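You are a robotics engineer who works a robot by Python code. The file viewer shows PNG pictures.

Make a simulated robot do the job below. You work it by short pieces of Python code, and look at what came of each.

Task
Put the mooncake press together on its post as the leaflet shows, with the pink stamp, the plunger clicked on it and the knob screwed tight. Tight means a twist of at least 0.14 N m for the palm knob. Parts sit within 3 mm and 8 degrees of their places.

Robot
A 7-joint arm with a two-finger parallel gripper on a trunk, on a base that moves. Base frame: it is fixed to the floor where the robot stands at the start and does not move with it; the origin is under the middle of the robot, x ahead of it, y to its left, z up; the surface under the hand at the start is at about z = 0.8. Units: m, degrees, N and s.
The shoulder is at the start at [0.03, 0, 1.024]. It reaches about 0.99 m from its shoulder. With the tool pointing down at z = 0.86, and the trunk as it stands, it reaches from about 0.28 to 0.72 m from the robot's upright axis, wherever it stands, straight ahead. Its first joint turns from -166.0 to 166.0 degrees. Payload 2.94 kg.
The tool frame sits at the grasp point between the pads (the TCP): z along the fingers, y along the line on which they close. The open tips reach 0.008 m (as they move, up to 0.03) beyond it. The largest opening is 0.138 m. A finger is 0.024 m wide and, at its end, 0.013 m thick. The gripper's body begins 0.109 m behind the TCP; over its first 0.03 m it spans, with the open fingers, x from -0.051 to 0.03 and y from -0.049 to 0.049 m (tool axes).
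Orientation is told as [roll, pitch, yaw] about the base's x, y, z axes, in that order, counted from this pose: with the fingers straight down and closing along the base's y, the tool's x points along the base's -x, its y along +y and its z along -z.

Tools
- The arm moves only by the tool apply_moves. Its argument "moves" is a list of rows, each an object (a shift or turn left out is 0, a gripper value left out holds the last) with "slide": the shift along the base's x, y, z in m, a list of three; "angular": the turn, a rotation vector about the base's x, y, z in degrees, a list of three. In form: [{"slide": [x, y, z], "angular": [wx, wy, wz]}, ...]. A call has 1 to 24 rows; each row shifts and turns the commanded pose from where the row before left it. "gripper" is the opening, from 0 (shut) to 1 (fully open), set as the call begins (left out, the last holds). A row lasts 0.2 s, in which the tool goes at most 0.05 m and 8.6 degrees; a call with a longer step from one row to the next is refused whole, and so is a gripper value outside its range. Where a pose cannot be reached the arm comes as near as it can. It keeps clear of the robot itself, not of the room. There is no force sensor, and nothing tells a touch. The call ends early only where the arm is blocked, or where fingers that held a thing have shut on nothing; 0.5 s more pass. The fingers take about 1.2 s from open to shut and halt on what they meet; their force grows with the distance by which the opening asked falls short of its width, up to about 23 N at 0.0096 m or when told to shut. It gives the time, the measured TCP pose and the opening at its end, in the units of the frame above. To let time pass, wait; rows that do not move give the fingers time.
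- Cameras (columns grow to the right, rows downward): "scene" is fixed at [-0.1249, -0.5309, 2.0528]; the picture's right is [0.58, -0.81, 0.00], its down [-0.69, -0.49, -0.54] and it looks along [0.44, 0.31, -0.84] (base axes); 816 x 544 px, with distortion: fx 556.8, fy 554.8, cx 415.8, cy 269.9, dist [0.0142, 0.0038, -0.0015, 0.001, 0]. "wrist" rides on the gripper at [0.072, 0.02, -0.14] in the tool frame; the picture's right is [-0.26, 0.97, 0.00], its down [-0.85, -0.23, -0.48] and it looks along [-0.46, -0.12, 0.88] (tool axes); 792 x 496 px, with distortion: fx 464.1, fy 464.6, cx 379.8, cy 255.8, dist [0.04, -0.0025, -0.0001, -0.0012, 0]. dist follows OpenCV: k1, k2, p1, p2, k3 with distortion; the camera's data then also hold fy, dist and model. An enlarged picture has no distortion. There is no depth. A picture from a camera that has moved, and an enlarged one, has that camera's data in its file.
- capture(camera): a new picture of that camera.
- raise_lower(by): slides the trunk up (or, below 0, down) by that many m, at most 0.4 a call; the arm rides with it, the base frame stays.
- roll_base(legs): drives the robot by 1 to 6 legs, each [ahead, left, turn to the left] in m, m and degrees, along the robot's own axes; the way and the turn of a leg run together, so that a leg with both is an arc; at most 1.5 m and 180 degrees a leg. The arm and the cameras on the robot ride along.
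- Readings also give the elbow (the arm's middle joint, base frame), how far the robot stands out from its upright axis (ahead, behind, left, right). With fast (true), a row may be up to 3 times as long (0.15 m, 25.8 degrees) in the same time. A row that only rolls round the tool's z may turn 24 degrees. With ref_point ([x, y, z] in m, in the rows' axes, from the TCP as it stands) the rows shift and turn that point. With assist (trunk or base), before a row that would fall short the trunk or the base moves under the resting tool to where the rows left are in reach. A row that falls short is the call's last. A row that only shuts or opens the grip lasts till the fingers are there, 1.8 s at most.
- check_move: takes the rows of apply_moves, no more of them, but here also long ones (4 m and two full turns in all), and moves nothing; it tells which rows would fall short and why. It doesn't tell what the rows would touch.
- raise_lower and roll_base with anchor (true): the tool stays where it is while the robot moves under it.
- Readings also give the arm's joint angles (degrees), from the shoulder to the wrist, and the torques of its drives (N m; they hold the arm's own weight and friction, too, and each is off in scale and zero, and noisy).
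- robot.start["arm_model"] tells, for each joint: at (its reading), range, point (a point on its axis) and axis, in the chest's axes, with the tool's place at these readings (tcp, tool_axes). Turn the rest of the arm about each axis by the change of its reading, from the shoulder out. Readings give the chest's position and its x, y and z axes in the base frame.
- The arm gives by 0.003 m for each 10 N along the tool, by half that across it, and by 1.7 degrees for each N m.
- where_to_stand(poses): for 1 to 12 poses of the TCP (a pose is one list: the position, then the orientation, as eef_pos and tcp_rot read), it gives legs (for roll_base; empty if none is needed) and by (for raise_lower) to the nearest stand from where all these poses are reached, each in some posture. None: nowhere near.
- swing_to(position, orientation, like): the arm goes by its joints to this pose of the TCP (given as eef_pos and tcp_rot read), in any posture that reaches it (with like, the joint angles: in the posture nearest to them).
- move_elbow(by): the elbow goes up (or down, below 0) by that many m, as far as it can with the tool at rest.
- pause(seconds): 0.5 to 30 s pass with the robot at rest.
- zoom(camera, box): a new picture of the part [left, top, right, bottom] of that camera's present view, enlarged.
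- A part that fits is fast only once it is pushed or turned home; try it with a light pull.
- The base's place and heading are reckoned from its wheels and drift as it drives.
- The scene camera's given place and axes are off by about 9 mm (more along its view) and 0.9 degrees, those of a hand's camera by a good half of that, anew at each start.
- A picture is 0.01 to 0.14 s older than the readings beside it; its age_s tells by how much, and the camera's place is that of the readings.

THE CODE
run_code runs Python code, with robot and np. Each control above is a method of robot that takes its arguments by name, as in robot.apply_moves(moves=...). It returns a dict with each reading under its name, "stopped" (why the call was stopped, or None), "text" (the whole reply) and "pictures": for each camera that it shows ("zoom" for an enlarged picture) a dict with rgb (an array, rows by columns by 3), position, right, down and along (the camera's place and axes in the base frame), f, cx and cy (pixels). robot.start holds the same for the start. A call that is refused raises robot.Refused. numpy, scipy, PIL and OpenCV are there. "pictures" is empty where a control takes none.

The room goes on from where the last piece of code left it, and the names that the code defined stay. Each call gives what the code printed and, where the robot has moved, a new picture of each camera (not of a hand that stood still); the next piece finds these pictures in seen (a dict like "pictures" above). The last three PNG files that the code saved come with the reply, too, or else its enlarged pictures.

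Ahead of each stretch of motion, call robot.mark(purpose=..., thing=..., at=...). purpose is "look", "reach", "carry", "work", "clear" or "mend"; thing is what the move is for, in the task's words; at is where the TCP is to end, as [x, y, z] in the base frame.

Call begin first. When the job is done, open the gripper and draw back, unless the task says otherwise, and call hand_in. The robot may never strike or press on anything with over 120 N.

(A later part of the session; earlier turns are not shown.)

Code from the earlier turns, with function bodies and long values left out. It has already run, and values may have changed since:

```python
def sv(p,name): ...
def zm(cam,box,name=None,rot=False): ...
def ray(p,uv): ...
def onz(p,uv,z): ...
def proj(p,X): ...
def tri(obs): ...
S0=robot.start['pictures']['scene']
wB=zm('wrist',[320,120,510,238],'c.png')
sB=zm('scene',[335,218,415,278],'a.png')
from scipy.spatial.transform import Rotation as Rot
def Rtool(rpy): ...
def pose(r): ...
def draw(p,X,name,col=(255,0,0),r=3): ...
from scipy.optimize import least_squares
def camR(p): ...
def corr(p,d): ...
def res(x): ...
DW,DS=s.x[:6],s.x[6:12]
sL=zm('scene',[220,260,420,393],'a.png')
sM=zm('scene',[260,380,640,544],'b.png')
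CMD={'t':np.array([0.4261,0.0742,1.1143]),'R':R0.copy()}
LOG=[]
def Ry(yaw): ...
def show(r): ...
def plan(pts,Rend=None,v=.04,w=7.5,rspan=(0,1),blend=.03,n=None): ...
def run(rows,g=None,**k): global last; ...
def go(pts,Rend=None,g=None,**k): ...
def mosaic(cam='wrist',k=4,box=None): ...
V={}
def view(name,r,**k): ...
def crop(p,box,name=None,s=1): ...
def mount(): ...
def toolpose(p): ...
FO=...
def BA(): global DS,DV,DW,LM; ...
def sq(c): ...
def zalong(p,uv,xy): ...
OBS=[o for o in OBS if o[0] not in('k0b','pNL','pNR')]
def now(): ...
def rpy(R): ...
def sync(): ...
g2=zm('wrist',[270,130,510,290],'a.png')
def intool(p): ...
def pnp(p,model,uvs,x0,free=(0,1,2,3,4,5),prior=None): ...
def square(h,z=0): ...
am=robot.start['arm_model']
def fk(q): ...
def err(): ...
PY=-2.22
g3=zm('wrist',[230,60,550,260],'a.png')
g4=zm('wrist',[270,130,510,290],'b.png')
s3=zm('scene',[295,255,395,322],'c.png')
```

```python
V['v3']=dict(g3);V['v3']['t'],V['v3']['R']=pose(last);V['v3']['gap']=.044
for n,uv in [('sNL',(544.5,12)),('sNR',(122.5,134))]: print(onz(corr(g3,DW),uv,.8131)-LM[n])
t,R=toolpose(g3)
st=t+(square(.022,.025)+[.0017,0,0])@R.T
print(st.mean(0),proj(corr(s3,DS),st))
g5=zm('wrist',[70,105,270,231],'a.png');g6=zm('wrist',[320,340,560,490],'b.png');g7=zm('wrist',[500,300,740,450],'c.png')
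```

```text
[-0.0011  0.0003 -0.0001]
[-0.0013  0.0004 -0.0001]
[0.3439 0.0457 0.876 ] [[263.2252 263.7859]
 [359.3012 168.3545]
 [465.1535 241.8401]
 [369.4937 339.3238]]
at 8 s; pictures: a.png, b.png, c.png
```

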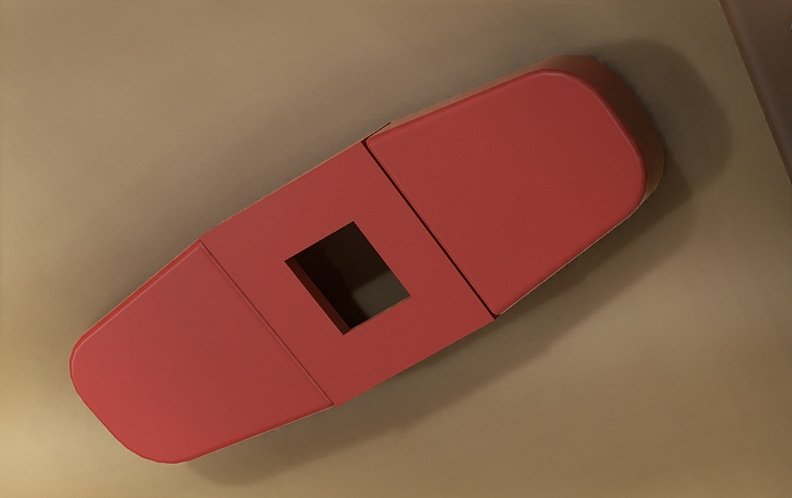

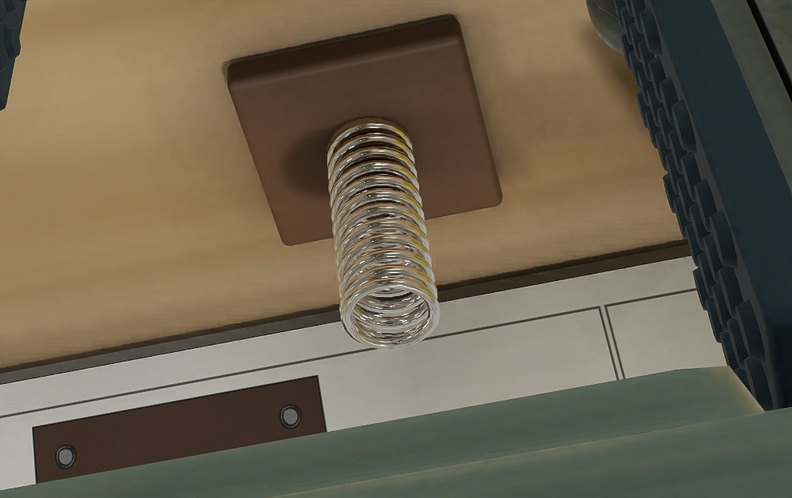

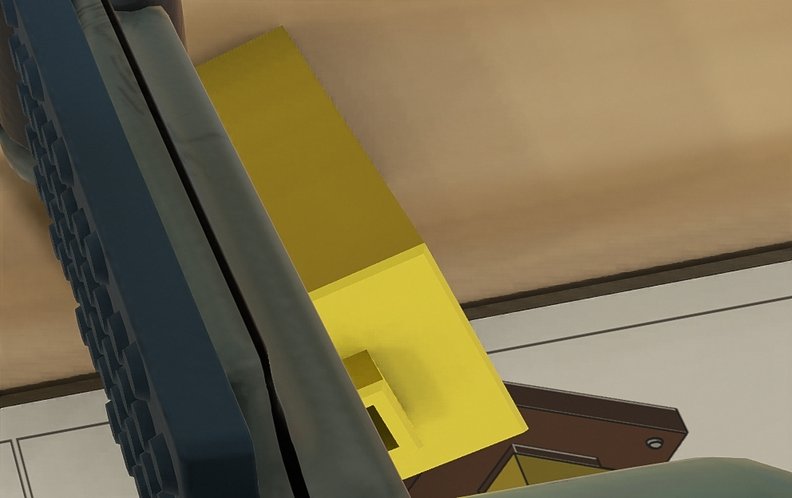

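```python
import inspect
OBS+=[('sNL','v3',g3,(544.5,12)),('sNR','v3',g3,(122.5,134)),('l1','v3',g6,(65.5,456)),('l2','v3',g6,(291,415.5)),('l4','v3',g6,(600,306)),('spr','v3',g6,(390,314)),('slNLb','v3',g7,(283,25)),('slNL','v3',g7,(425,243)),('slFL','v3',g7,(528,430))]
OBS+=[('h%d'%i,'v3',g5,uv) for i,uv in enumerate([(284,261),(353,221),(412,295),(344,335)])]
OBS+=[('m0','v3',g4,(509,79)),('m1','v3',g4,(579,385)),('m3','v3',g4,(167,171)),('m0','s',s3,(265,262)),('m1','s',s3,(361,166)),('m3','s',s3,(372,338))]
def BA(quiet=False):
    global DW,DS,LM,DV
    names=sorted({o[0] for o in OBS});vs=sorted({o[1] for o in OBS}-{'s'});fv=sorted({f[0] for f in FO})
    def un(x):
        i=13+len(fv);j=i+6*len(vs)
        return x[:6],x[6:12],x[12],dict(zip(fv,x[13:i])),dict(zip(vs,x[i:j].reshape(-1,6))),dict(zip(names,x[j:].reshape(-1,3)))
    def res(x):
        dw,ds,a,tz,dv,P=un(x)
        r=[dw/np.array([.004,.004,.007,.008,.008,.008]),ds/np.array([.007,.007,.012,.013,.013,.013]),[(a-.012)/.0005,(tz['v0']-.008)/.0007]]
        for v in vs:r.append(dv[v]/np.array([.0006]*3+[.001]*3))
        zs=np.array([P[n][2] for n in['sNL','sNR','sFL','sFR']]);r.append((zs-zs.mean())/.0001)
        zs=np.array([P[n][2] for n in['slNLb','slNRb','k3b']]);r.append((zs-zs.mean())/.0003)
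        for n,c,p,uv in OBS: r.append((proj(corr(p,ds if c=='s' else dw+dv[c]),P[n])-uv)/1.)
        for v,p,sx,sy,uv in FO:
            t,R=toolpose(p);r.append((proj(corr(p,dw),t+R@[sx*a,sy*V[v]['gap']/2,tz[v]])-uv)/5)
        return np.concatenate(r)
    x0=np.r_[DW,DS,.012,[.02]*len(fv),np.zeros(6*len(vs)),np.concatenate([tri([(corr(o[2],DS if o[1]=='s' else DW),o[3]) for o in OBS if o[0]==n])[0] for n in names])]
    s=least_squares(res,x0,x_scale=.01,max_nfev=15);DW,DS,a,tz,DV,LM=un(s.x)
    print('cost',s.cost,len(s.fun)-len(x0),'DW',DW,'DS',DS,a,tz);print(DV)
    for n in names:print(n,LM[n],end='; ')
BA()
cp,PY,_=sq([LM[n] for n in['sNL','sNR','sFR','sFL']]);print('\n',cp,PY,_)
x,_=pnp(intool(g4),square(.022),[(509,79),(579,385),(272,458),(167,171)],[0,0,.025,0,0,0]);print(x,_)
print((LM['m1']+LM['m3'])/2)
```

```text
cost 27.432780698326322 119 DW [-0.0018 -0.0003 -0.0111 -0.0022 -0.0098  0.0056] DS [-0.0012 -0.0012 -0.0048  0.01   -0.0053 -0.    ] 0.012093759189402588 {'v0': np.float64(0.008113313401642714), 'v1': np.float64(0.02830645667113273)}
{'v0': array([-0.    , -0.0005, -0.0003,  0.001 ,  0.0002, -0.    ]), 'v1': array([-0.0002, -0.0003, -0.0002,  0.0005, -0.0005,  0.0004]), 'v2': array([ 0.0003, -0.    ,  0.0005, -0.0001, -0.0002, -0.0004]), 'v3': array([-0.0001,  0.0008, -0.0001, -0.0014,  0.0005,  0.0001])}
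h0 [ 0.3071 -0.0791  0.808 ]; h1 [ 0.3051 -0.0673  0.8078]; h2 [ 0.317  -0.0653  0.8074]; h3 [ 0.3192 -0.077   0.8077]; k0 [0.3137 0.1806 0.806 ]; k1 [0.3421 0.1473 0.8058]; k2 [0.3089 0.1187 0.8055]; k3 [0.2804 0.1519 0.8058]; k3b [0.28   0.1516 0.7977]; l1 [ 0.5644 -0.0603  0.8185]; l2 [ 0.5665 -0.0064  0.8185]; l3 [ 0.5562 -0.1338  0.8086]; l4 [0.5634 0.067  0.8096]; l5 [ 0.5934 -0.0075  0.8652]; m0 [0.3237 0.0684 0.8761]; m1 [0.3673 0.0664 0.877 ]; m3 [0.322  0.0241 0.8761]; pFL [0.3678 0.0659 0.8579]; pFR [0.366  0.024  0.8578]; pin [0.3458 0.0459 0.8617]; sFL [0.3904 0.0872 0.8131]; sFR [0.387  0.0008 0.8131]; sNL [0.3044 0.0906 0.8131]; sNR [0.3008 0.0044 0.8131]; slFL [0.5279 0.1542 0.8589]; slFR [0.5427 0.1045 0.8586]; slNL [0.4776 0.1397 0.859 ]; slNLb [0.4777 0.14   0.7976]; slNR [0.4922 0.0899 0.859 ]; slNRb [0.4923 0.09   0.7977]; spr [0.5057 0.0292 0.8488]; 
 [0.3457 0.0457 0.8131] -2.309328681711406 [0.0861 0.0863 0.0863 0.0864]
[0.0017 0.     0.0248 0.1766 0.3479 0.204 ] 0.9
[0.3447 0.0452 0.8766]
at 8 s; pictures: none, as the robot has not moved
```

```python
POST=np.array([.3457,.0457,.858])
r=run([{'slide':[.0008,.0004,-.003]},{'slide':[0,0,-.003]},{'slide':[0,0,-.0025]},{'slide':[0,0,-.002]},{'slide':[0,0,-.0007]}])
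t,R=err()
g4=zm('wrist',[270,130,510,290],'b.png');s3=zm('scene',[305,265,385,318],'c.png')
```

```text
t 9.2 pos [0.3489, 0.0461, 0.8897] rot [-0.1, -0.1, -2.3] gap 0.044 stopped None cmd [0.3483 0.0461 0.8908]
  q [-14.0, 2.0, -5.8, 132.3, 0.3, 45.6, 10.2] tau [-0.28, -8.45, 0.24, -6.52, -0.05, 0.01, 0.01] chest [-0.0006, -0.0004, 1.0239]
now [0.3476 0.0446 0.8905] [-0.04 -0.02 -2.37] err mm [-0.7 -1.5 -0.3]
at 9 s; pictures: scene, wrist, b.png, c.png
```

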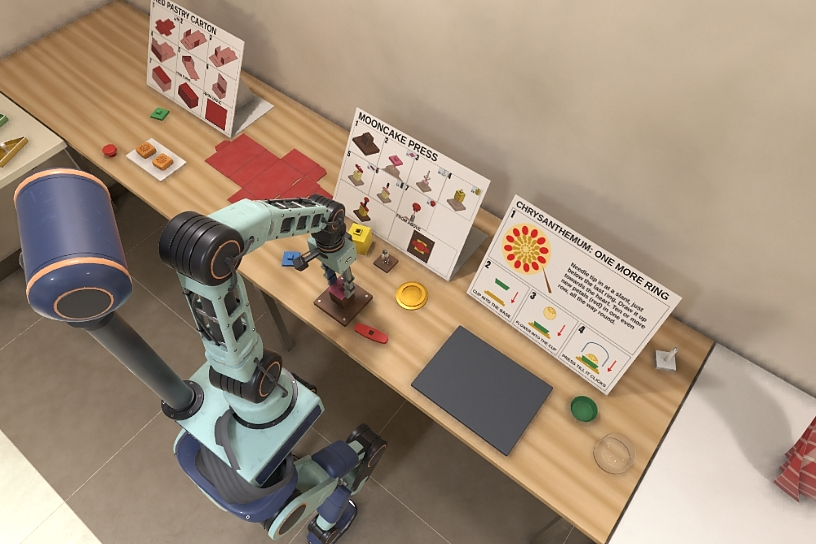

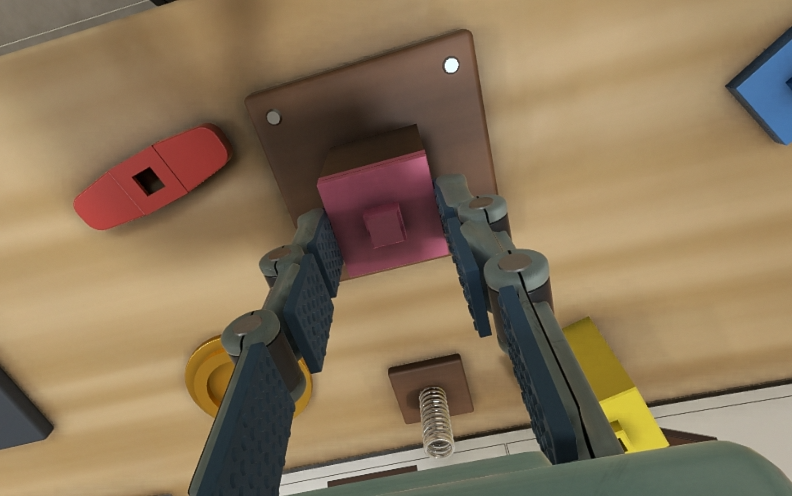

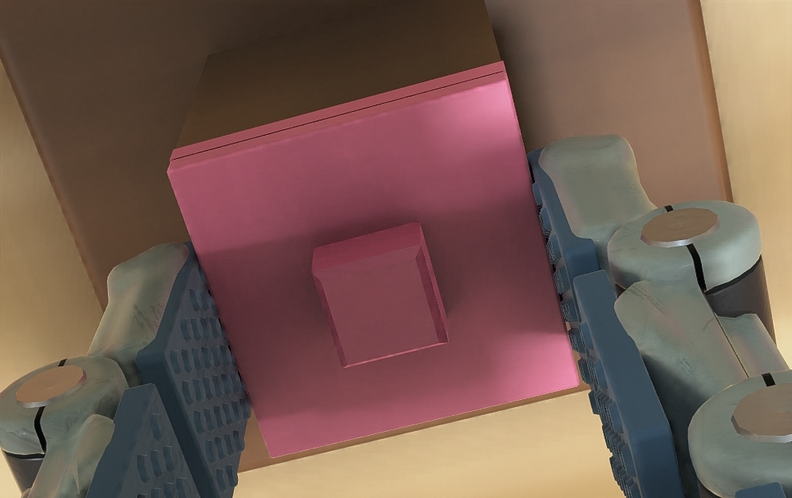

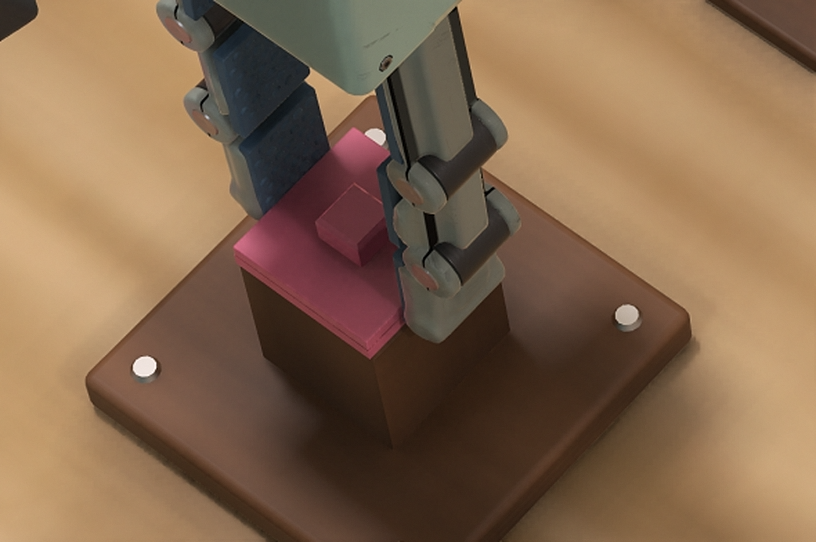

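```python
ZT=.7977
sP=zm('scene',[626,330,706,385],'a.png');sQ=zm('scene',[450,180,760,420],'b.png')
S=corr(sP,DS)
b=[onz(S,uv,ZT) for uv in[(294,217),(301,379),(487,409)]];print(b)
top=[(310,197),(320,362),(504,391)]
for bb,uv in zip(b,top):print(zalong(S,uv,bb))
c=(b[0]+b[2])/2;print(c,np.degrees(np.arctan2(*(b[0]-b[1])[1::-1])),np.degrees(np.arctan2(*(b[2]-b[1])[1::-1])),np.linalg.norm(b[0]-b[1]),np.linalg.norm(b[2]-b[1]))
print('tip',zalong(S,(512,177),c),'shoulder',zalong(S,(497,195),c))
S=corr(S0,DS)
for n,uv in [('chr bottom R',(608,393)),('chr bottom L',(467,294)),('moon bot R',(448,281)),('moon bot L',(331,206)),('table corner',(713,343)),('pastry botR',(232,137)),('pastry botL',(147,85))]:print(n,onz(S,uv,ZT))
def ony(p,uv,y):
    o,d=ray(p,uv);return o+d*(y-o[1])/d[1]
print(ony(S,(682,294),onz(S,(608,393),ZT)[1]),ony(S,(515,195),onz(S,(467,294),ZT)[1]),ony(S,(490,181),onz(S,(448,281),ZT)[1]))
for uv in[(268,366),(285,375),(303,352)]:print('leg',onz(corr(sL,DS),uv,0))
for uv in[(580,525),(590,541)]:print('leg2',onz(corr(sM,DS),uv,0))
print(robot.where_to_stand(poses=[[.665,-.70,.88,0,0,-50],[.665,-.70,1.0,0,0,-50]]))
```

```text
[array([ 0.6767, -0.6659,  0.7977]), array([ 0.6367, -0.6843,  0.7977]), array([ 0.6556, -0.7244,  0.7977])]
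[ 0.6767 -0.6657  0.8093]
[ 0.6366 -0.6849  0.8093]
[ 0.6556 -0.7243  0.8087]
[ 0.6661 -0.6951  0.7977] 24.741414126542352 -64.69087835946208 0.0440384241075785 0.04431829111007133
tip [ 0.6661 -0.6951  0.876 ] shoulder [ 0.6661 -0.6953  0.8663]
chr bottom R [ 0.5145 -0.6195  0.7977]
chr bottom L [ 0.5507 -0.2037  0.7977]
moon bot R [ 0.5553 -0.1408  0.7977]
moon bot L [0.572  0.2808 0.7977]
table corner [ 0.7832 -0.773   0.7977]
pastry botR [0.6059 0.7225 0.7977]
pastry botL [0.615  1.1415 0.7977]
[ 0.5653 -0.6195  1.187 ] [ 0.7366 -0.2037  1.017 ] [ 0.7177 -0.1408  1.0441]
leg [0.3346 0.457  0.    ]
leg [0.3373 0.4365 0.    ]
leg [0.3662 0.4389 0.    ]
leg2 [ 0.3006 -0.6825  0.    ]
leg2 [ 0.2899 -0.7062  0.    ]
{'stopped': None, 'text': 'legs: [[0.075, -0.45, 0.0]]\nby: 0.2', 'legs': [[0.075, -0.45, 0.0]], 'by': 0.2, 'pictures': {}}
at 9 s; pictures: scene, wrist, a.png, b.png
```

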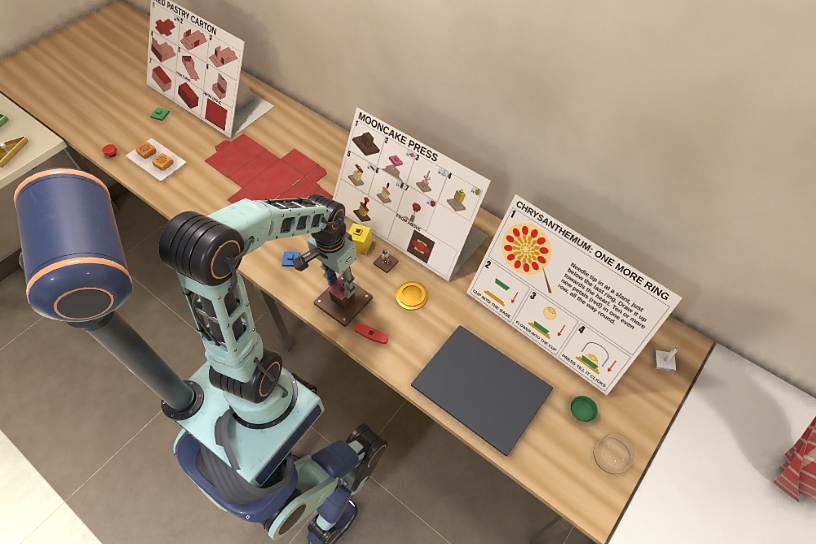

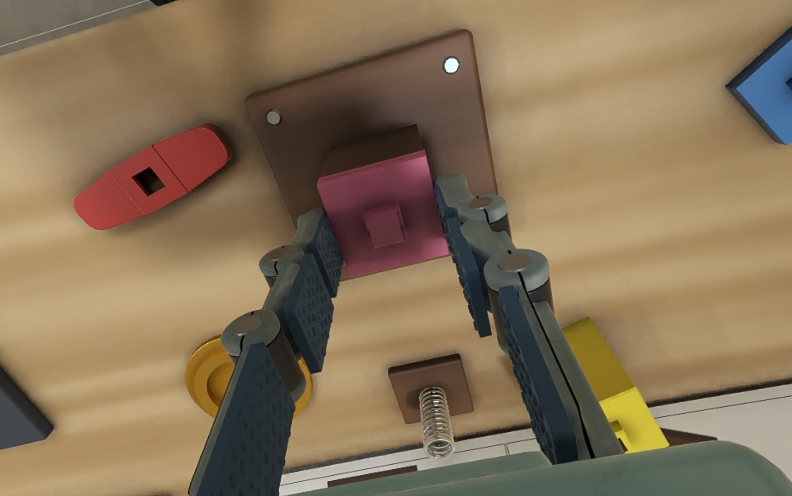

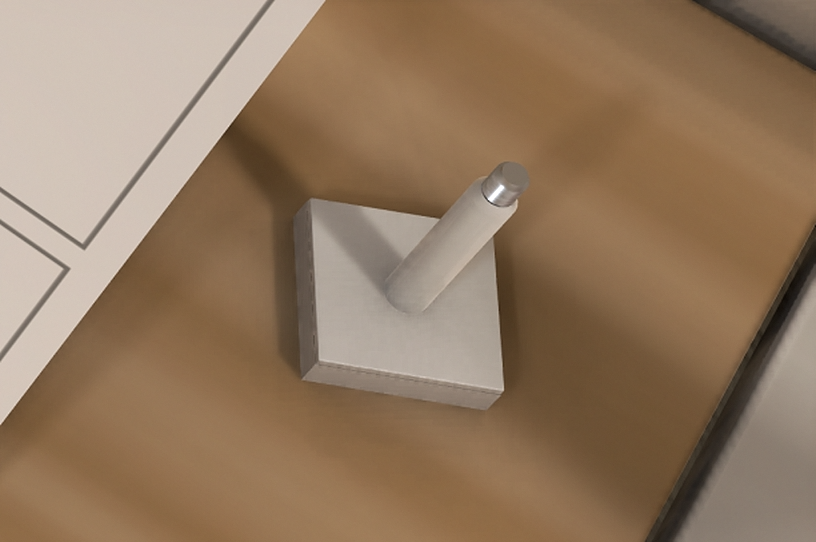

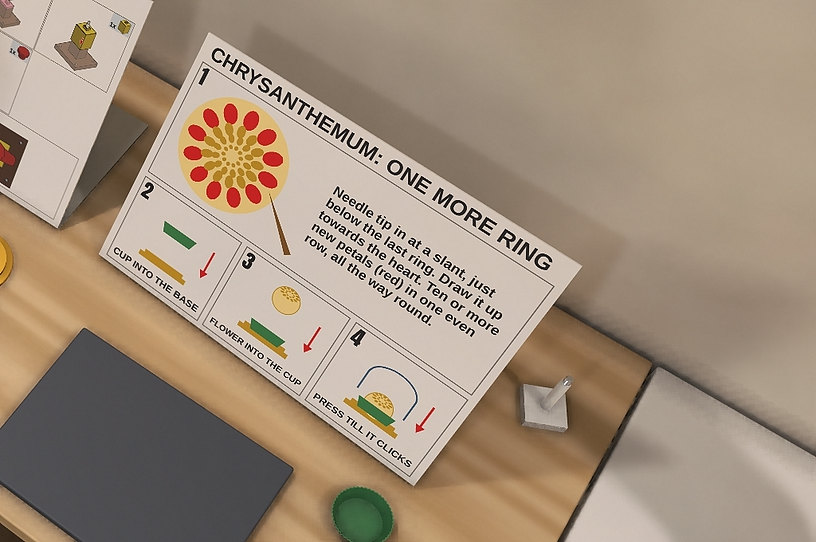

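```python
robot.mark(purpose='clear',thing='pink stamp',at=[.36,.0,.985])
RP=Rtool([0,-18,70])
rows=[{}]+plan([[.3483,.0461,.95],[.36,.0,.985]],Rtool([0,-6,25]),v=.035,rspan=(.3,1))
r=run(rows,g=.062);err()
s4=zm('scene',[305,265,385,318],'a.png')
```

```text
t 12.5 pos [0.359, 0.0, 0.985] rot [0.1, -6.1, 25.1] gap 0.0621 stopped None cmd [0.36  0.    0.985]
  q [-30.1, -10.8, -29.0, 126.2, -3.2, 57.6, -22.2] tau [-0.35, -4.2, 1.18, -7.63, -0.02, -0.24, 0.05] chest [-0.0006, -0.0004, 1.0237]
now [ 0.3606 -0.0012  0.9865] [-0.1  -6.15 25.11] err mm [ 0.6 -1.2  1.5]
at 12 s; pictures: scene, wrist, a.png
```

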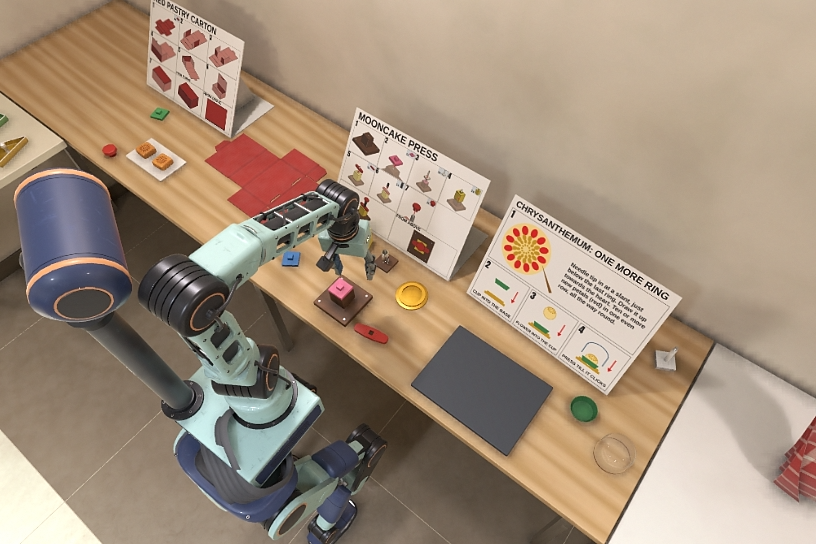

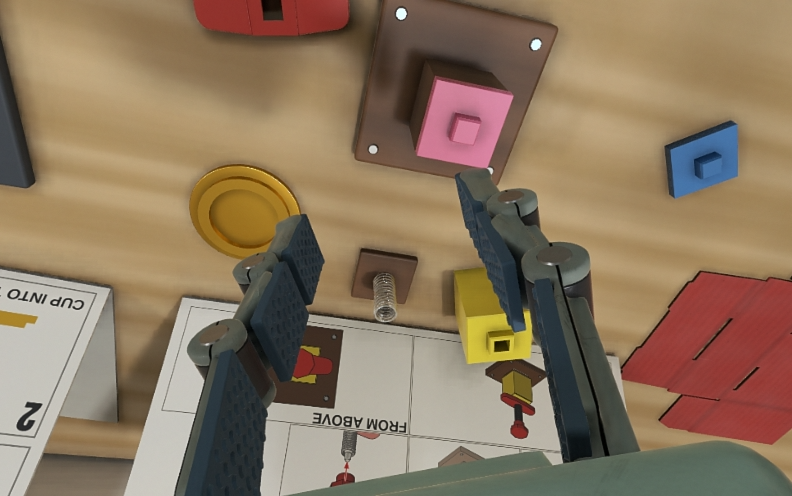

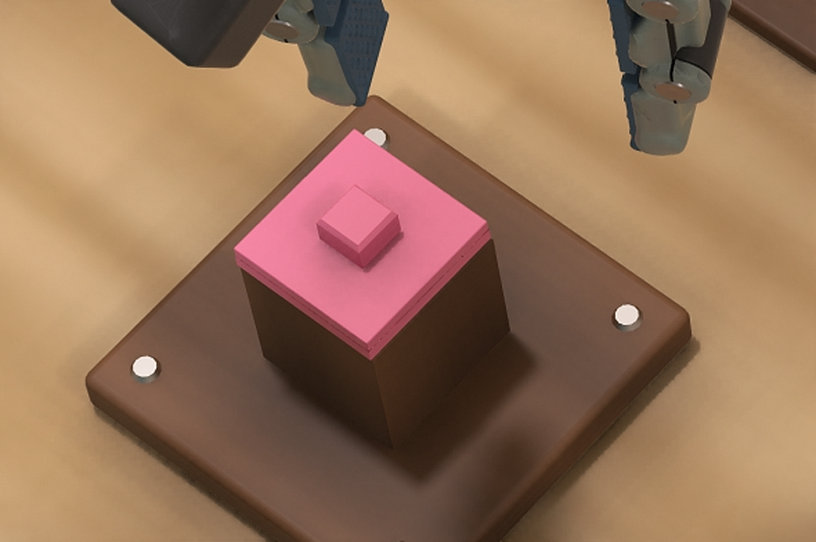

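```python
view('v4',last,box=(310,0,570,420));h1=crop(V['v4'],[1380,0,2260,780],'a.png');h2=crop(V['v4'],[1240,950,2240,1680],'b.png')
```

```text
at 12 s; pictures: a.png, b.png
```

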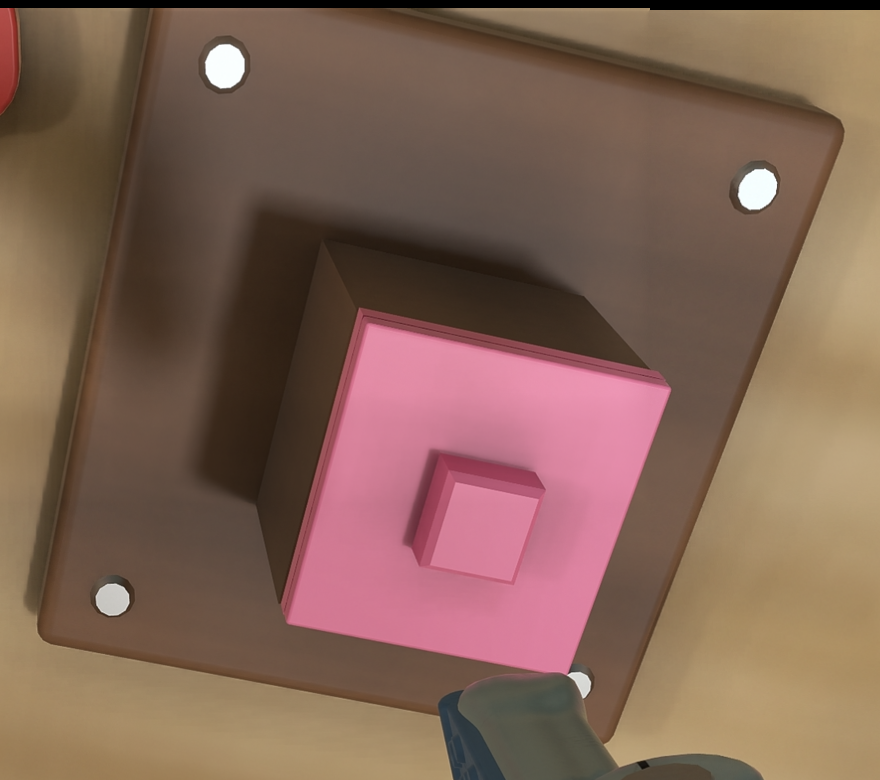

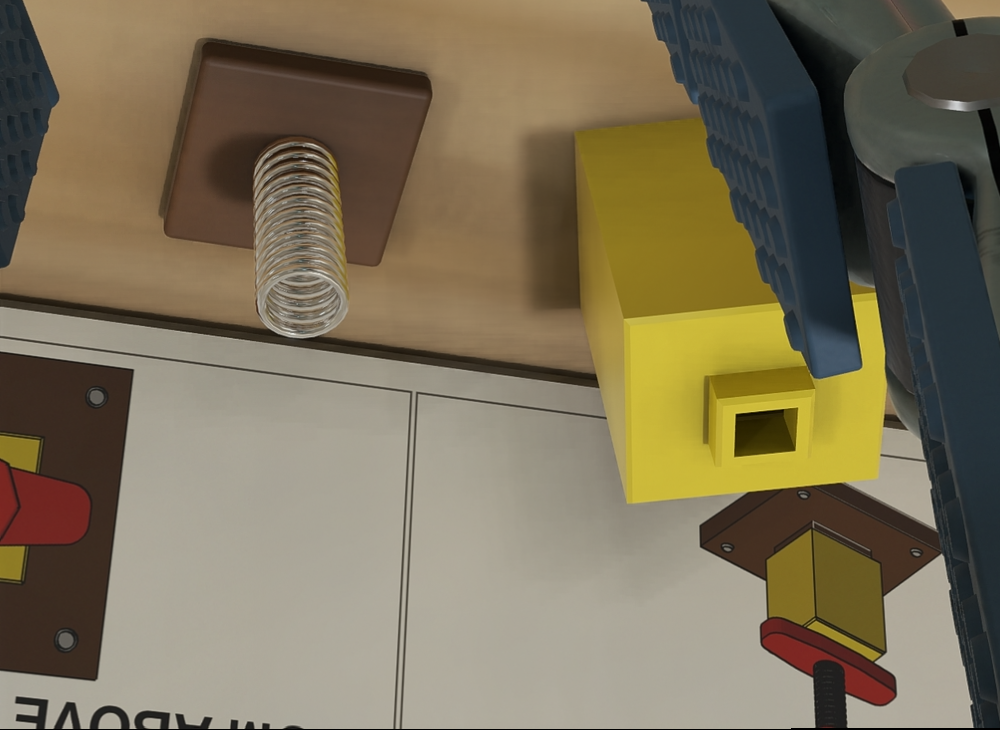

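```python
OBS+=[('sNR','v4',h1,(224.5,66)),('sNL','v4',h1,(757.5,189)),('sFR','v4',h1,(112.5,599.5)),('l2','v4',h2,(97,396.5)),('l5','v4',h2,(65.5,640)),('l4','v4',h2,(411,392)),('spr','v4',h2,(302,303.5)),('slNRb','v4',h2,(574,131)),('slNR','v4',h2,(623.5,319)),('slFR','v4',h2,(627,503)),('slFL','v4',h2,(878,479))]
OBS+=[('n0','v4',h1,(671,387)),('n2','v4',h1,(286,623)),('n3','v4',h1,(366,322)),('n0','s',s4,(233,249)),('n2','s',s4,(489,223)),('n3','s',s4,(368,345))]
OBS+=[('b%d'%i,'v4',h1,uv) for i,uv in enumerate([(539,499),(513,582),(433,567),(456,484)])]
OBS+=[('b%d'%i,'s',s4,uv) for i,uv in enumerate([(321,218),(356,184),(394,211),(359,245)])]
OBS+=[('o%d'%i,'v4',h2,uv) for i,uv in enumerate([(735,414),(798,408),(796,451),(734.5,456.5)])]
OBS+=[('o%d'%i,'v0',wB,uv) for i,uv in enumerate([(549,287),(599,259),(624,304),(575,332)])]
OBS+=[('o%d'%i,'s',sB,uv) for i,uv in enumerate([(265,135),(227,124),(244,93),(282,103)])]
BA()
print()
for k in 'bo':print(sq([LM[k+str(i)] for i in range(4)]))
print(sq([LM[n] for n in['sNL','sNR','sFR','sFL']]),(LM['n0']+LM['n2'])/2)
robot.mark(purpose='reach',thing='plunger',at=[.665,-.699,.86])
r=robot.roll_base(legs=[[0,-.52,0]]);print(r['text']);t,R=now();print(t,rpy(R))
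```

```text
cost 42.48568961326002 160 DW [-0.0023 -0.0003 -0.0114 -0.0028 -0.0065  0.0038] DS [-0.0005 -0.0008 -0.0049  0.0112 -0.0055 -0.003 ] 0.0121046149176048 {'v0': np.float64(0.007930426456848437), 'v1': np.float64(0.02802854863445091)}
{'v0': array([-0.    , -0.0002, -0.0003,  0.0004,  0.    ,  0.    ]), 'v1': array([-0.0001, -0.0001, -0.    ,  0.0005, -0.0006,  0.0003]), 'v2': array([ 0.0006,  0.0001,  0.0007, -0.0001, -0.0001, -0.0006]), 'v3': array([ 0.0001,  0.0013,  0.0003, -0.0019,  0.0002, -0.0001]), 'v4': array([ 0.0006, -0.0012, -0.0008,  0.0011,  0.0011,  0.0002])}
b0 [0.3403 0.0523 0.8753]; b1 [0.3532 0.0527 0.8734]; b2 [0.3539 0.0415 0.8706]; b3 [0.3408 0.041  0.8729]; h0 [ 0.3083 -0.0791  0.8081]; h1 [ 0.3064 -0.0673  0.8079]; h2 [ 0.3183 -0.0653  0.8075]; h3 [ 0.3204 -0.077   0.8079]; k0 [0.3142 0.1806 0.8062]; k1 [0.3427 0.1473 0.8061]; k2 [0.3095 0.1187 0.8057]; k3 [0.2809 0.1518 0.806 ]; k3b [0.2806 0.1515 0.7979]; l1 [ 0.5656 -0.0596  0.819 ]; l2 [ 0.5677 -0.0057  0.819 ]; l3 [ 0.5576 -0.133   0.8092]; l4 [0.5645 0.0677 0.81  ]; l5 [ 0.5943 -0.0068  0.8659]; m0 [0.3244 0.0683 0.8766]; m1 [0.368  0.0664 0.8775]; m3 [0.3228 0.0241 0.8765]; n0 [0.3251 0.0691 0.8649]; n2 [0.3681 0.0236 0.8635]; n3 [0.3236 0.025  0.8645]; o0 [0.5066 0.1152 0.8678]; o1 [0.503  0.1267 0.868 ]; o2 [0.5147 0.1301 0.868 ]; o3 [0.5185 0.1187 0.8674]; pFL [0.3685 0.066  0.8582]; pFR [0.3669 0.0241 0.8581]; pin [0.3465 0.0459 0.8619]; sFL [0.3912 0.0874 0.8134]; sFR [0.3881 0.0011 0.8134]; sNL [0.3051 0.0906 0.8134]; sNR [0.3019 0.0044 0.8134]; slFL [0.5283 0.1549 0.8596]; slFR [0.5435 0.1052 0.8588]; slNL [0.4782 0.1402 0.8595]; slNLb [0.4785 0.1405 0.798 ]; slNR [0.493  0.0903 0.8593]; slNRb [0.4932 0.0904 0.7979]; spr [0.5066 0.0298 0.8494]; 
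(array([0.3471, 0.0469, 0.8731]), np.float64(2.3486216804730753), array([0.0116, 0.0131, 0.0116, 0.0132]))
(array([0.5107, 0.1227, 0.8678]), np.float64(17.102145368809207), array([0.0125, 0.0121, 0.0121, 0.012 ]))
(array([0.3466, 0.0459, 0.8134]), np.float64(-2.125197430629333), array([0.0861, 0.0863, 0.0863, 0.0864])) [0.3466 0.0464 0.8642]
time_s: 18.1
eef_pos: [0.362, -0.5044, 0.986]
tcp_rot: [0.0, -6.1, 25.3]
finger_gap: 0.0621
joint angles: [-38.7, -11.7, -36.3, 126.2, -5.4, 57.7, -19.6]
joint torques: [-0.32, -3.88, 1.15, -7.74, 0.12, -0.15, 0.02]
elbow: [0.0088, -0.5527, 1.3825]
trunk travel left (down, up): [-0.244, 0.209]
robot x, y, heading: [0.0005, -0.5088, 0.4]
stands out: [0.401, 0.283, 0.283, 0.283]
chest position: [0.0019, -0.5064, 1.0241]
chest axes: [[1.0, 0.0066, 0.0], [-0.0066, 1.0, 0.0001], [0.0, -0.0001, 1.0]]
[ 0.3615 -0.5046  0.9852] [ 0.0232 -6.0168 25.2998]
at 18 s; pictures: scene, wrist
```

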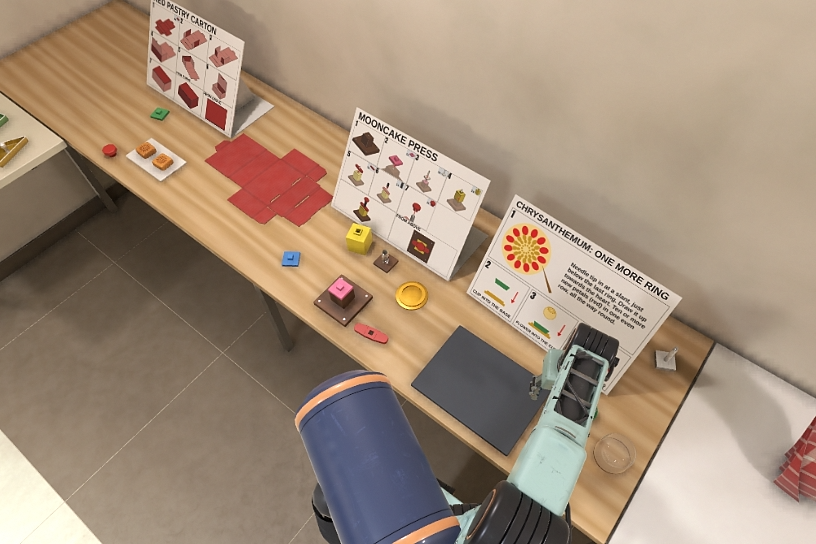

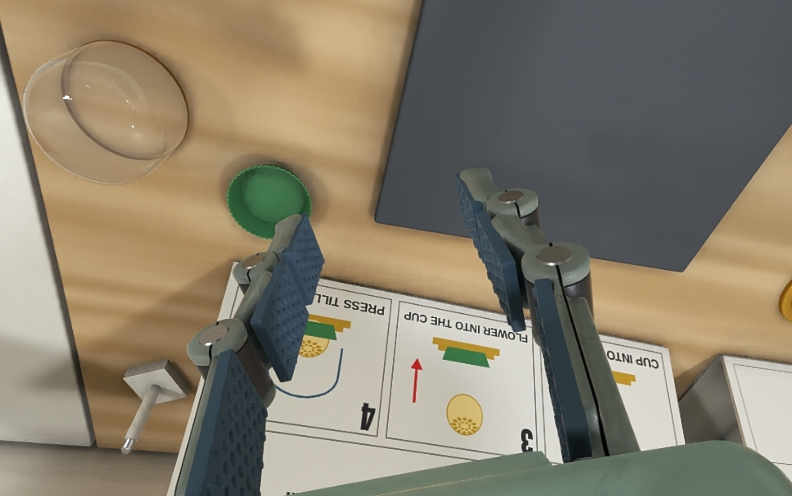

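```python
MOUNT=mount();print(MOUNT)
W=corr(seen['wrist'],DW)
print(onz(W,(235,261),ZT),onz(W,(668,346),ZT),onz(W,(166,360),ZT))
p1=zm('wrist',[70,345,250,458],'a.png');sK=zm('scene',[80,130,140,170],'b.png')
```

```text
(array([ 0.072 ,  0.0197, -0.1397]), array([[-0.2619, -0.8486, -0.4597],
       [ 0.9651, -0.2303, -0.1247],
       [-0.0001, -0.4763,  0.8793]]))
[ 0.5133 -0.6011  0.7977] [ 0.5519 -0.1785  0.7977] [ 0.6435 -0.6666  0.7977]
at 18 s; pictures: a.png, b.png
```

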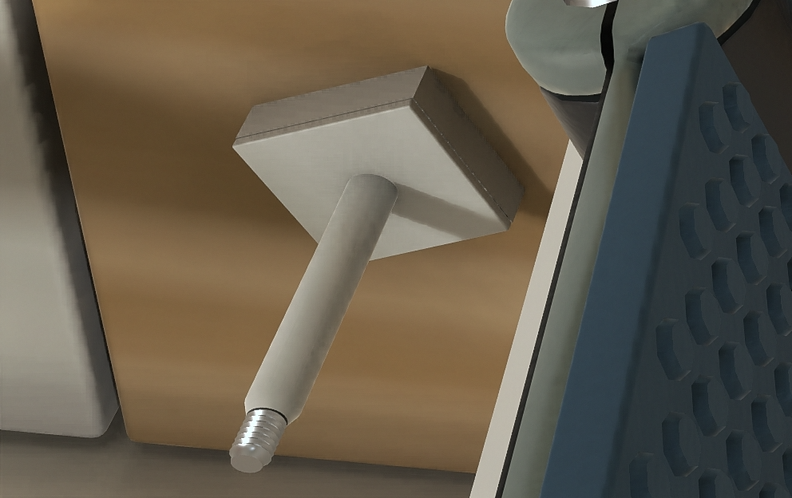

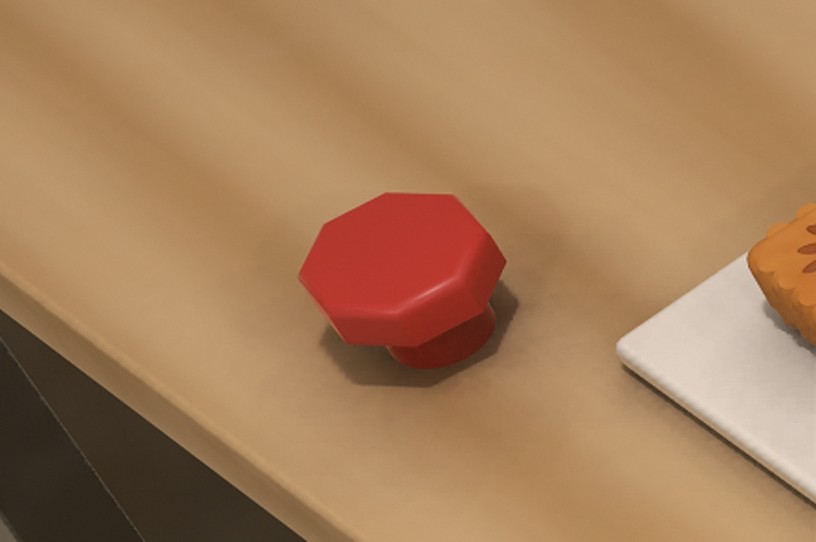

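```python
ZT=.798
W=corr(p1,DW)
# plunger model: x along 25deg
mod=[(-.022,.022,0),(-.022,-.022,0),(.022,.022,0),(-.022,.022,.0115),(-.022,-.022,.0115),(.022,.022,.0115),(0,0,.078)]
uv=[(428,65),(252,106),(526,189),(410,105),(232,147),(509,231),(248,461)]
x,e_=pnp(W,mod,uv,[.666,-.68,ZT,0,0,25],free=(0,1,5));print(x,e_)
print(pnp(W,mod,uv,[.666,-.68,ZT,0,0,25],free=(0,1,2,5)))
print(zalong(W,(248,461),x))
PL=x
sync()
G=np.array([PL[0],PL[1],.848])-RP@[0,0,.013];print(G)
Hov=G-RP@[0,0,.075];print(Hov)
rows=plan([[.47,-.715,.98],Hov],RP,v=.045,blend=.1,rspan=(0,.7));print(len(rows))
print(robot.check_move(moves=rows+[{'slide':(G-Hov).tolist()}])['text'])
def clearance(rows,pts,g=.04):
    t=CMD['t'].copy();R=CMD['R'].copy();out=[]
    boxes=[([-.051,-.05,-.2],[.035,.05,-.109]),([.03,-.01,-.175],[.1,.05,-.125]),([-.014,-g/2-.03,-.109],[.014,g/2+.03,.03]),([-.05,-.05,-.32],[.05,.05,-.2])]
    for m in rows:
        t=t+m.get('slide',[0,0,0]);R=Rot.from_rotvec(m.get('angular',[0,0,0]),degrees=True).as_matrix()@R
        q=(pts-t)@R
        out.append(min(np.linalg.norm(np.maximum(np.maximum(np.array(a)-q,q-np.array(b)),0),axis=1).min() for a,b in boxes))
    return np.array(out).round(3)
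A_,B_=np.array([.5133,-.601,ZT]),np.array([.552,-.18,ZT]);up=np.array([.15,-.013,.26])
card=np.array([A_+(B_-A_)*a+up*b for a in np.linspace(0,1,60) for b in np.linspace(0,1,60)])
print(clearance(rows+[{'slide':(G-Hov).tolist()}],card))
```

```text
[ 0.6715 -0.6743  0.798   0.      0.     25.743 ] 6.1
(array([ 0.6667, -0.6725,  0.8018,  0.    ,  0.    , 25.7567]), np.float64(2.7))
[ 0.6715 -0.6742  0.8773]
now [ 0.3616 -0.5039  0.9849] [ 0.06 -6.05 25.33] err [   1.6289 -503.9201   -0.1061]
[ 0.6701 -0.678   0.8604]
[ 0.6622 -0.6998  0.9317]
12
every row is in reach
[0.176 0.158 0.137 0.122 0.114 0.108 0.101 0.088 0.072 0.058 0.062 0.064
 0.038]
at 18 s; pictures: scene, wrist
```

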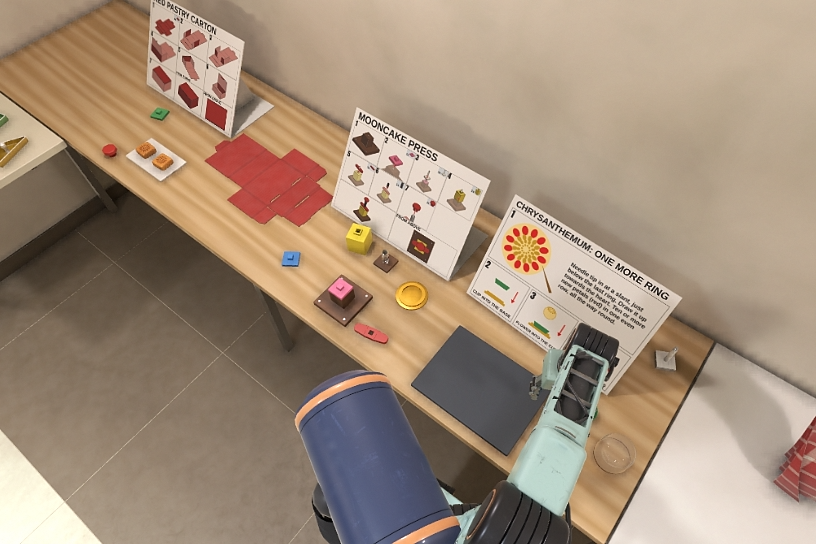

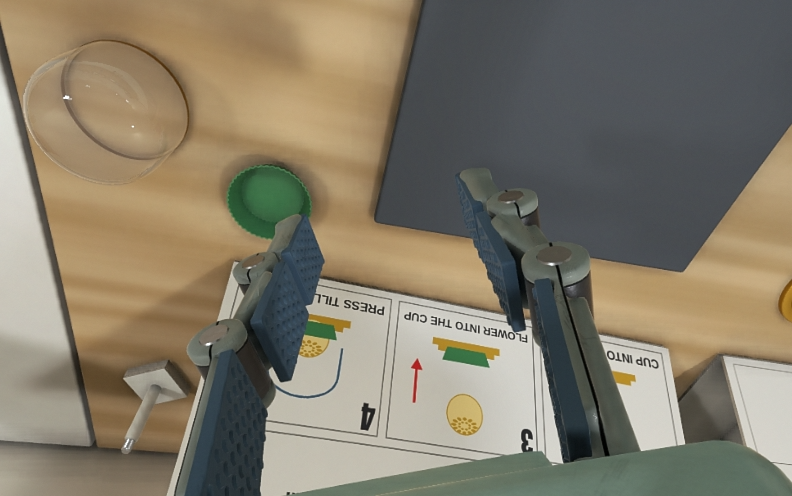

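```python
MOUNT=(np.array([.072,.020,-.1396]),MOUNT[1])
OBS=[o for o in OBS if o[0][0] not in 'b']
import io,contextlib
with contextlib.redirect_stdout(io.StringIO()): BA()
print(DW,DS,LM['k3b'],sq([LM[n] for n in['sNL','sNR','sFR','sFL']]))
r=run(rows,g=.036);err()
p2=zm('wrist',[270,70,520,227],'a.png')
```

```text
[-0.0019 -0.0003 -0.011  -0.0032 -0.0069  0.0036] [-0.0005 -0.0021 -0.0037  0.0105 -0.0056 -0.0031] [0.2809 0.1516 0.7979] (array([0.3469, 0.046 , 0.8134]), np.float64(-2.1248597960907247), array([0.0861, 0.0862, 0.0862, 0.0863]))
t 20.9 pos [0.6624, -0.6993, 0.9336] rot [0.1, -17.9, 69.8] gap 0.0359 stopped None cmd [ 0.6622 -0.6998  0.9317]
  q [11.0, 57.3, -37.2, 45.2, 47.9, 89.7, -106.8] tau [-0.59, -22.71, -2.61, -6.94, 0.58, 0.16, -0.01] chest [0.002, -0.506, 1.024]
now [ 0.663  -0.701   0.9327] [  0.07 -17.89  69.77] err mm [ 0.8 -1.2  1. ]
at 21 s; pictures: scene, wrist, a.png
```

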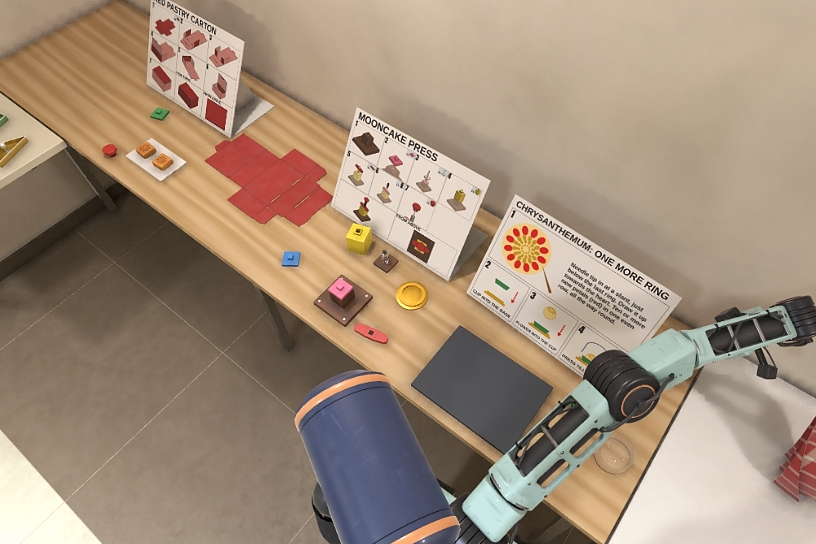

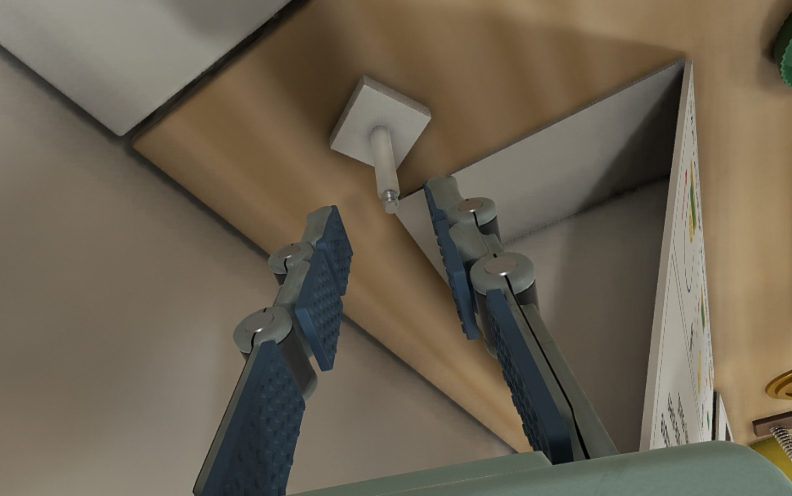

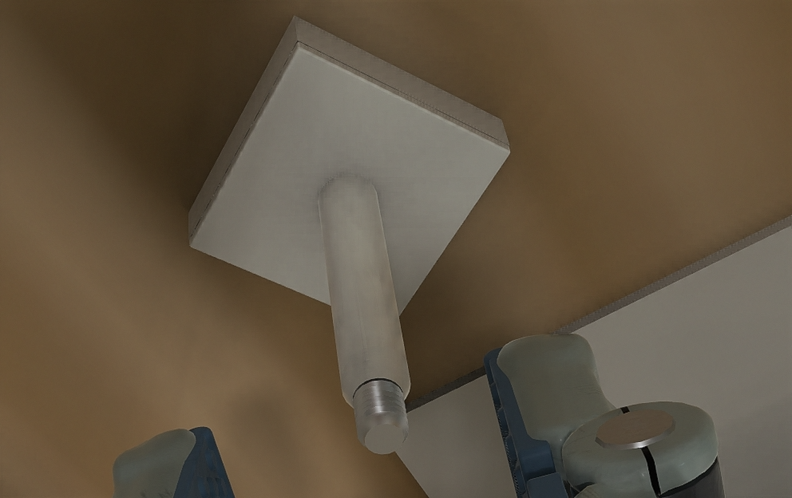

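```python
W=corr(p2,DW)
mod=[(-.022,-.022,0),(-.022,.022,0),(.022,-.022,0),(-.022,-.022,.0115),(-.022,.022,.0115),(.022,-.022,.0115)]
uv=[(295,15),(502,119),(188,213),(299,47),(511,152),(189.5,246)]
x,e_=pnp(W,mod,uv,[.666,-.68,ZT,0,0,25],free=(0,1,5));print(x,e_)
x,e_=pnp(W,mod,uv,[.666,-.68,ZT,0,0,25],free=(0,1,2,5));print(x,e_)
print(zalong(W,(384,439),x),zalong(W,(379,400),x))
print(tri([(W,(511,152)),(corr(p1,DW),(410,105))]),tri([(W,(384,439)),(corr(p1,DW),(248,461))]))
Wf=corr(seen['wrist'],DW);print(onz(Wf,(691,58),ZT),onz(Wf,(389,203),ZT))
```

```text
[ 0.6717 -0.6761  0.798   0.      0.     25.6026] 1.2
[ 0.6717 -0.6762  0.7982  0.      0.     25.6027] 1.2
[ 0.6716 -0.6762  0.8785] [ 0.6715 -0.6761  0.869 ]
(array([ 0.6432, -0.6643,  0.808 ]), [0.0006, 0.0006]) (array([ 0.6726, -0.6744,  0.8765]), [0.0003, 0.0003])
[ 0.5082 -0.5991  0.798 ] [ 0.7017 -0.6207  0.798 ]
at 21 s; pictures: none, as the robot has not moved
```

```python
PL=x;t,R=toolpose(p2)
G=np.array([PL[0],PL[1],.846])-RP@[0,0,.013]
Gc=G-(t-CMD['t'])
robot.mark(purpose='reach',thing='plunger',at=Gc.tolist())
r=go([Gc],v=.025);t,R=err()
p3=zm('wrist',[270,100,520,257],'a.png')
```

```text
t 22.3 pos [0.6686, -0.6786, 0.8586] rot [-0.1, -18.0, 69.8] gap 0.0359 stopped None cmd [ 0.6695 -0.6788  0.8574]
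  q [7.0, 59.9, -37.0, 54.0, 50.1, 80.4, -110.5] tau [-0.59, -23.11, -3.34, -6.48, 0.53, 0.1, -0.03] chest [0.0019, -0.506, 1.0237]
now [ 0.6694 -0.6785  0.8565] [ -0.1  -17.92  69.83] err mm [-0.1  0.3 -0.9]
at 22 s; pictures: scene, wrist, a.png
```

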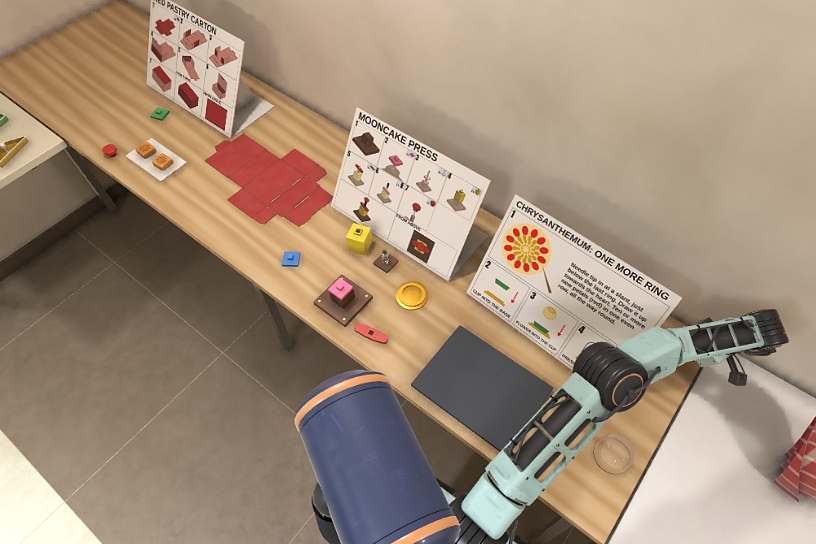

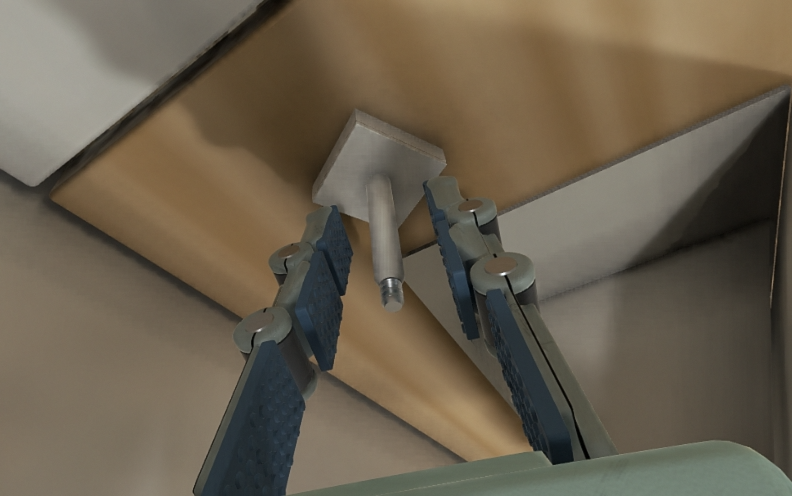

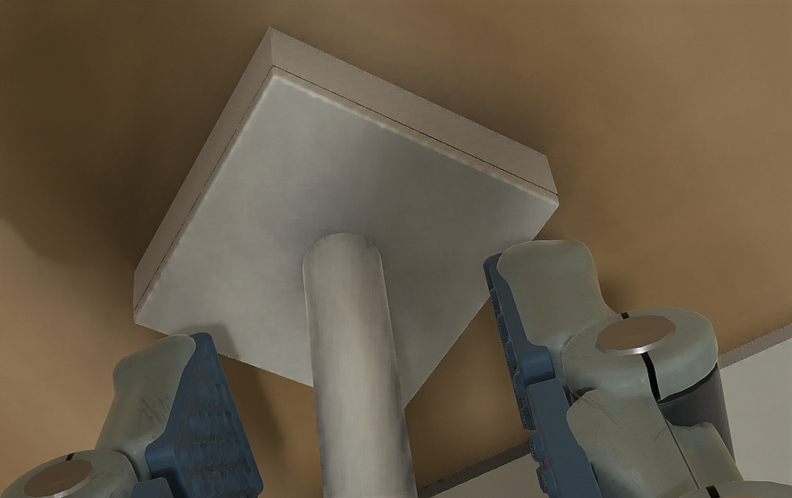

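```python
x,e_=pnp(corr(p3,DW),mod,[(270,26),(547,155),(134,272),(275,75),(559,204),(134.5,321)],[.666,-.68,ZT,0,0,25],free=(0,1,2,5));print(x,e_, R.T@(x[:3]+[0,0,.048]-t))
if abs((R.T@(x[:3]+[0,0,.048]-t))[1])<.0015:
    r=run([{}],g=0)
    err();p4=zm('wrist',[270,100,520,257],'a.png');p5=zm('wrist',[290,210,490,335],'b.png')
```

```text
[ 0.6719 -0.6743  0.7969  0.      0.     25.6857] 1.8 [-0.001  -0.0009  0.0124]
t 23.1 pos [0.6684, -0.6789, 0.8579] rot [-0.2, -18.0, 69.8] gap 0.0106 stopped None cmd [ 0.6695 -0.6788  0.8574]
  q [7.0, 59.8, -37.0, 54.0, 50.1, 80.4, -110.5] tau [-0.31, -22.51, -3.3, -6.25, 0.43, 0.17, -0.01] chest [0.0019, -0.506, 1.0237]
now [ 0.668  -0.6782  0.858 ] [ -0.14 -17.92  69.91] err mm [-1.5  0.6  0.6]
at 23 s; pictures: scene, wrist, a.png, b.png
```

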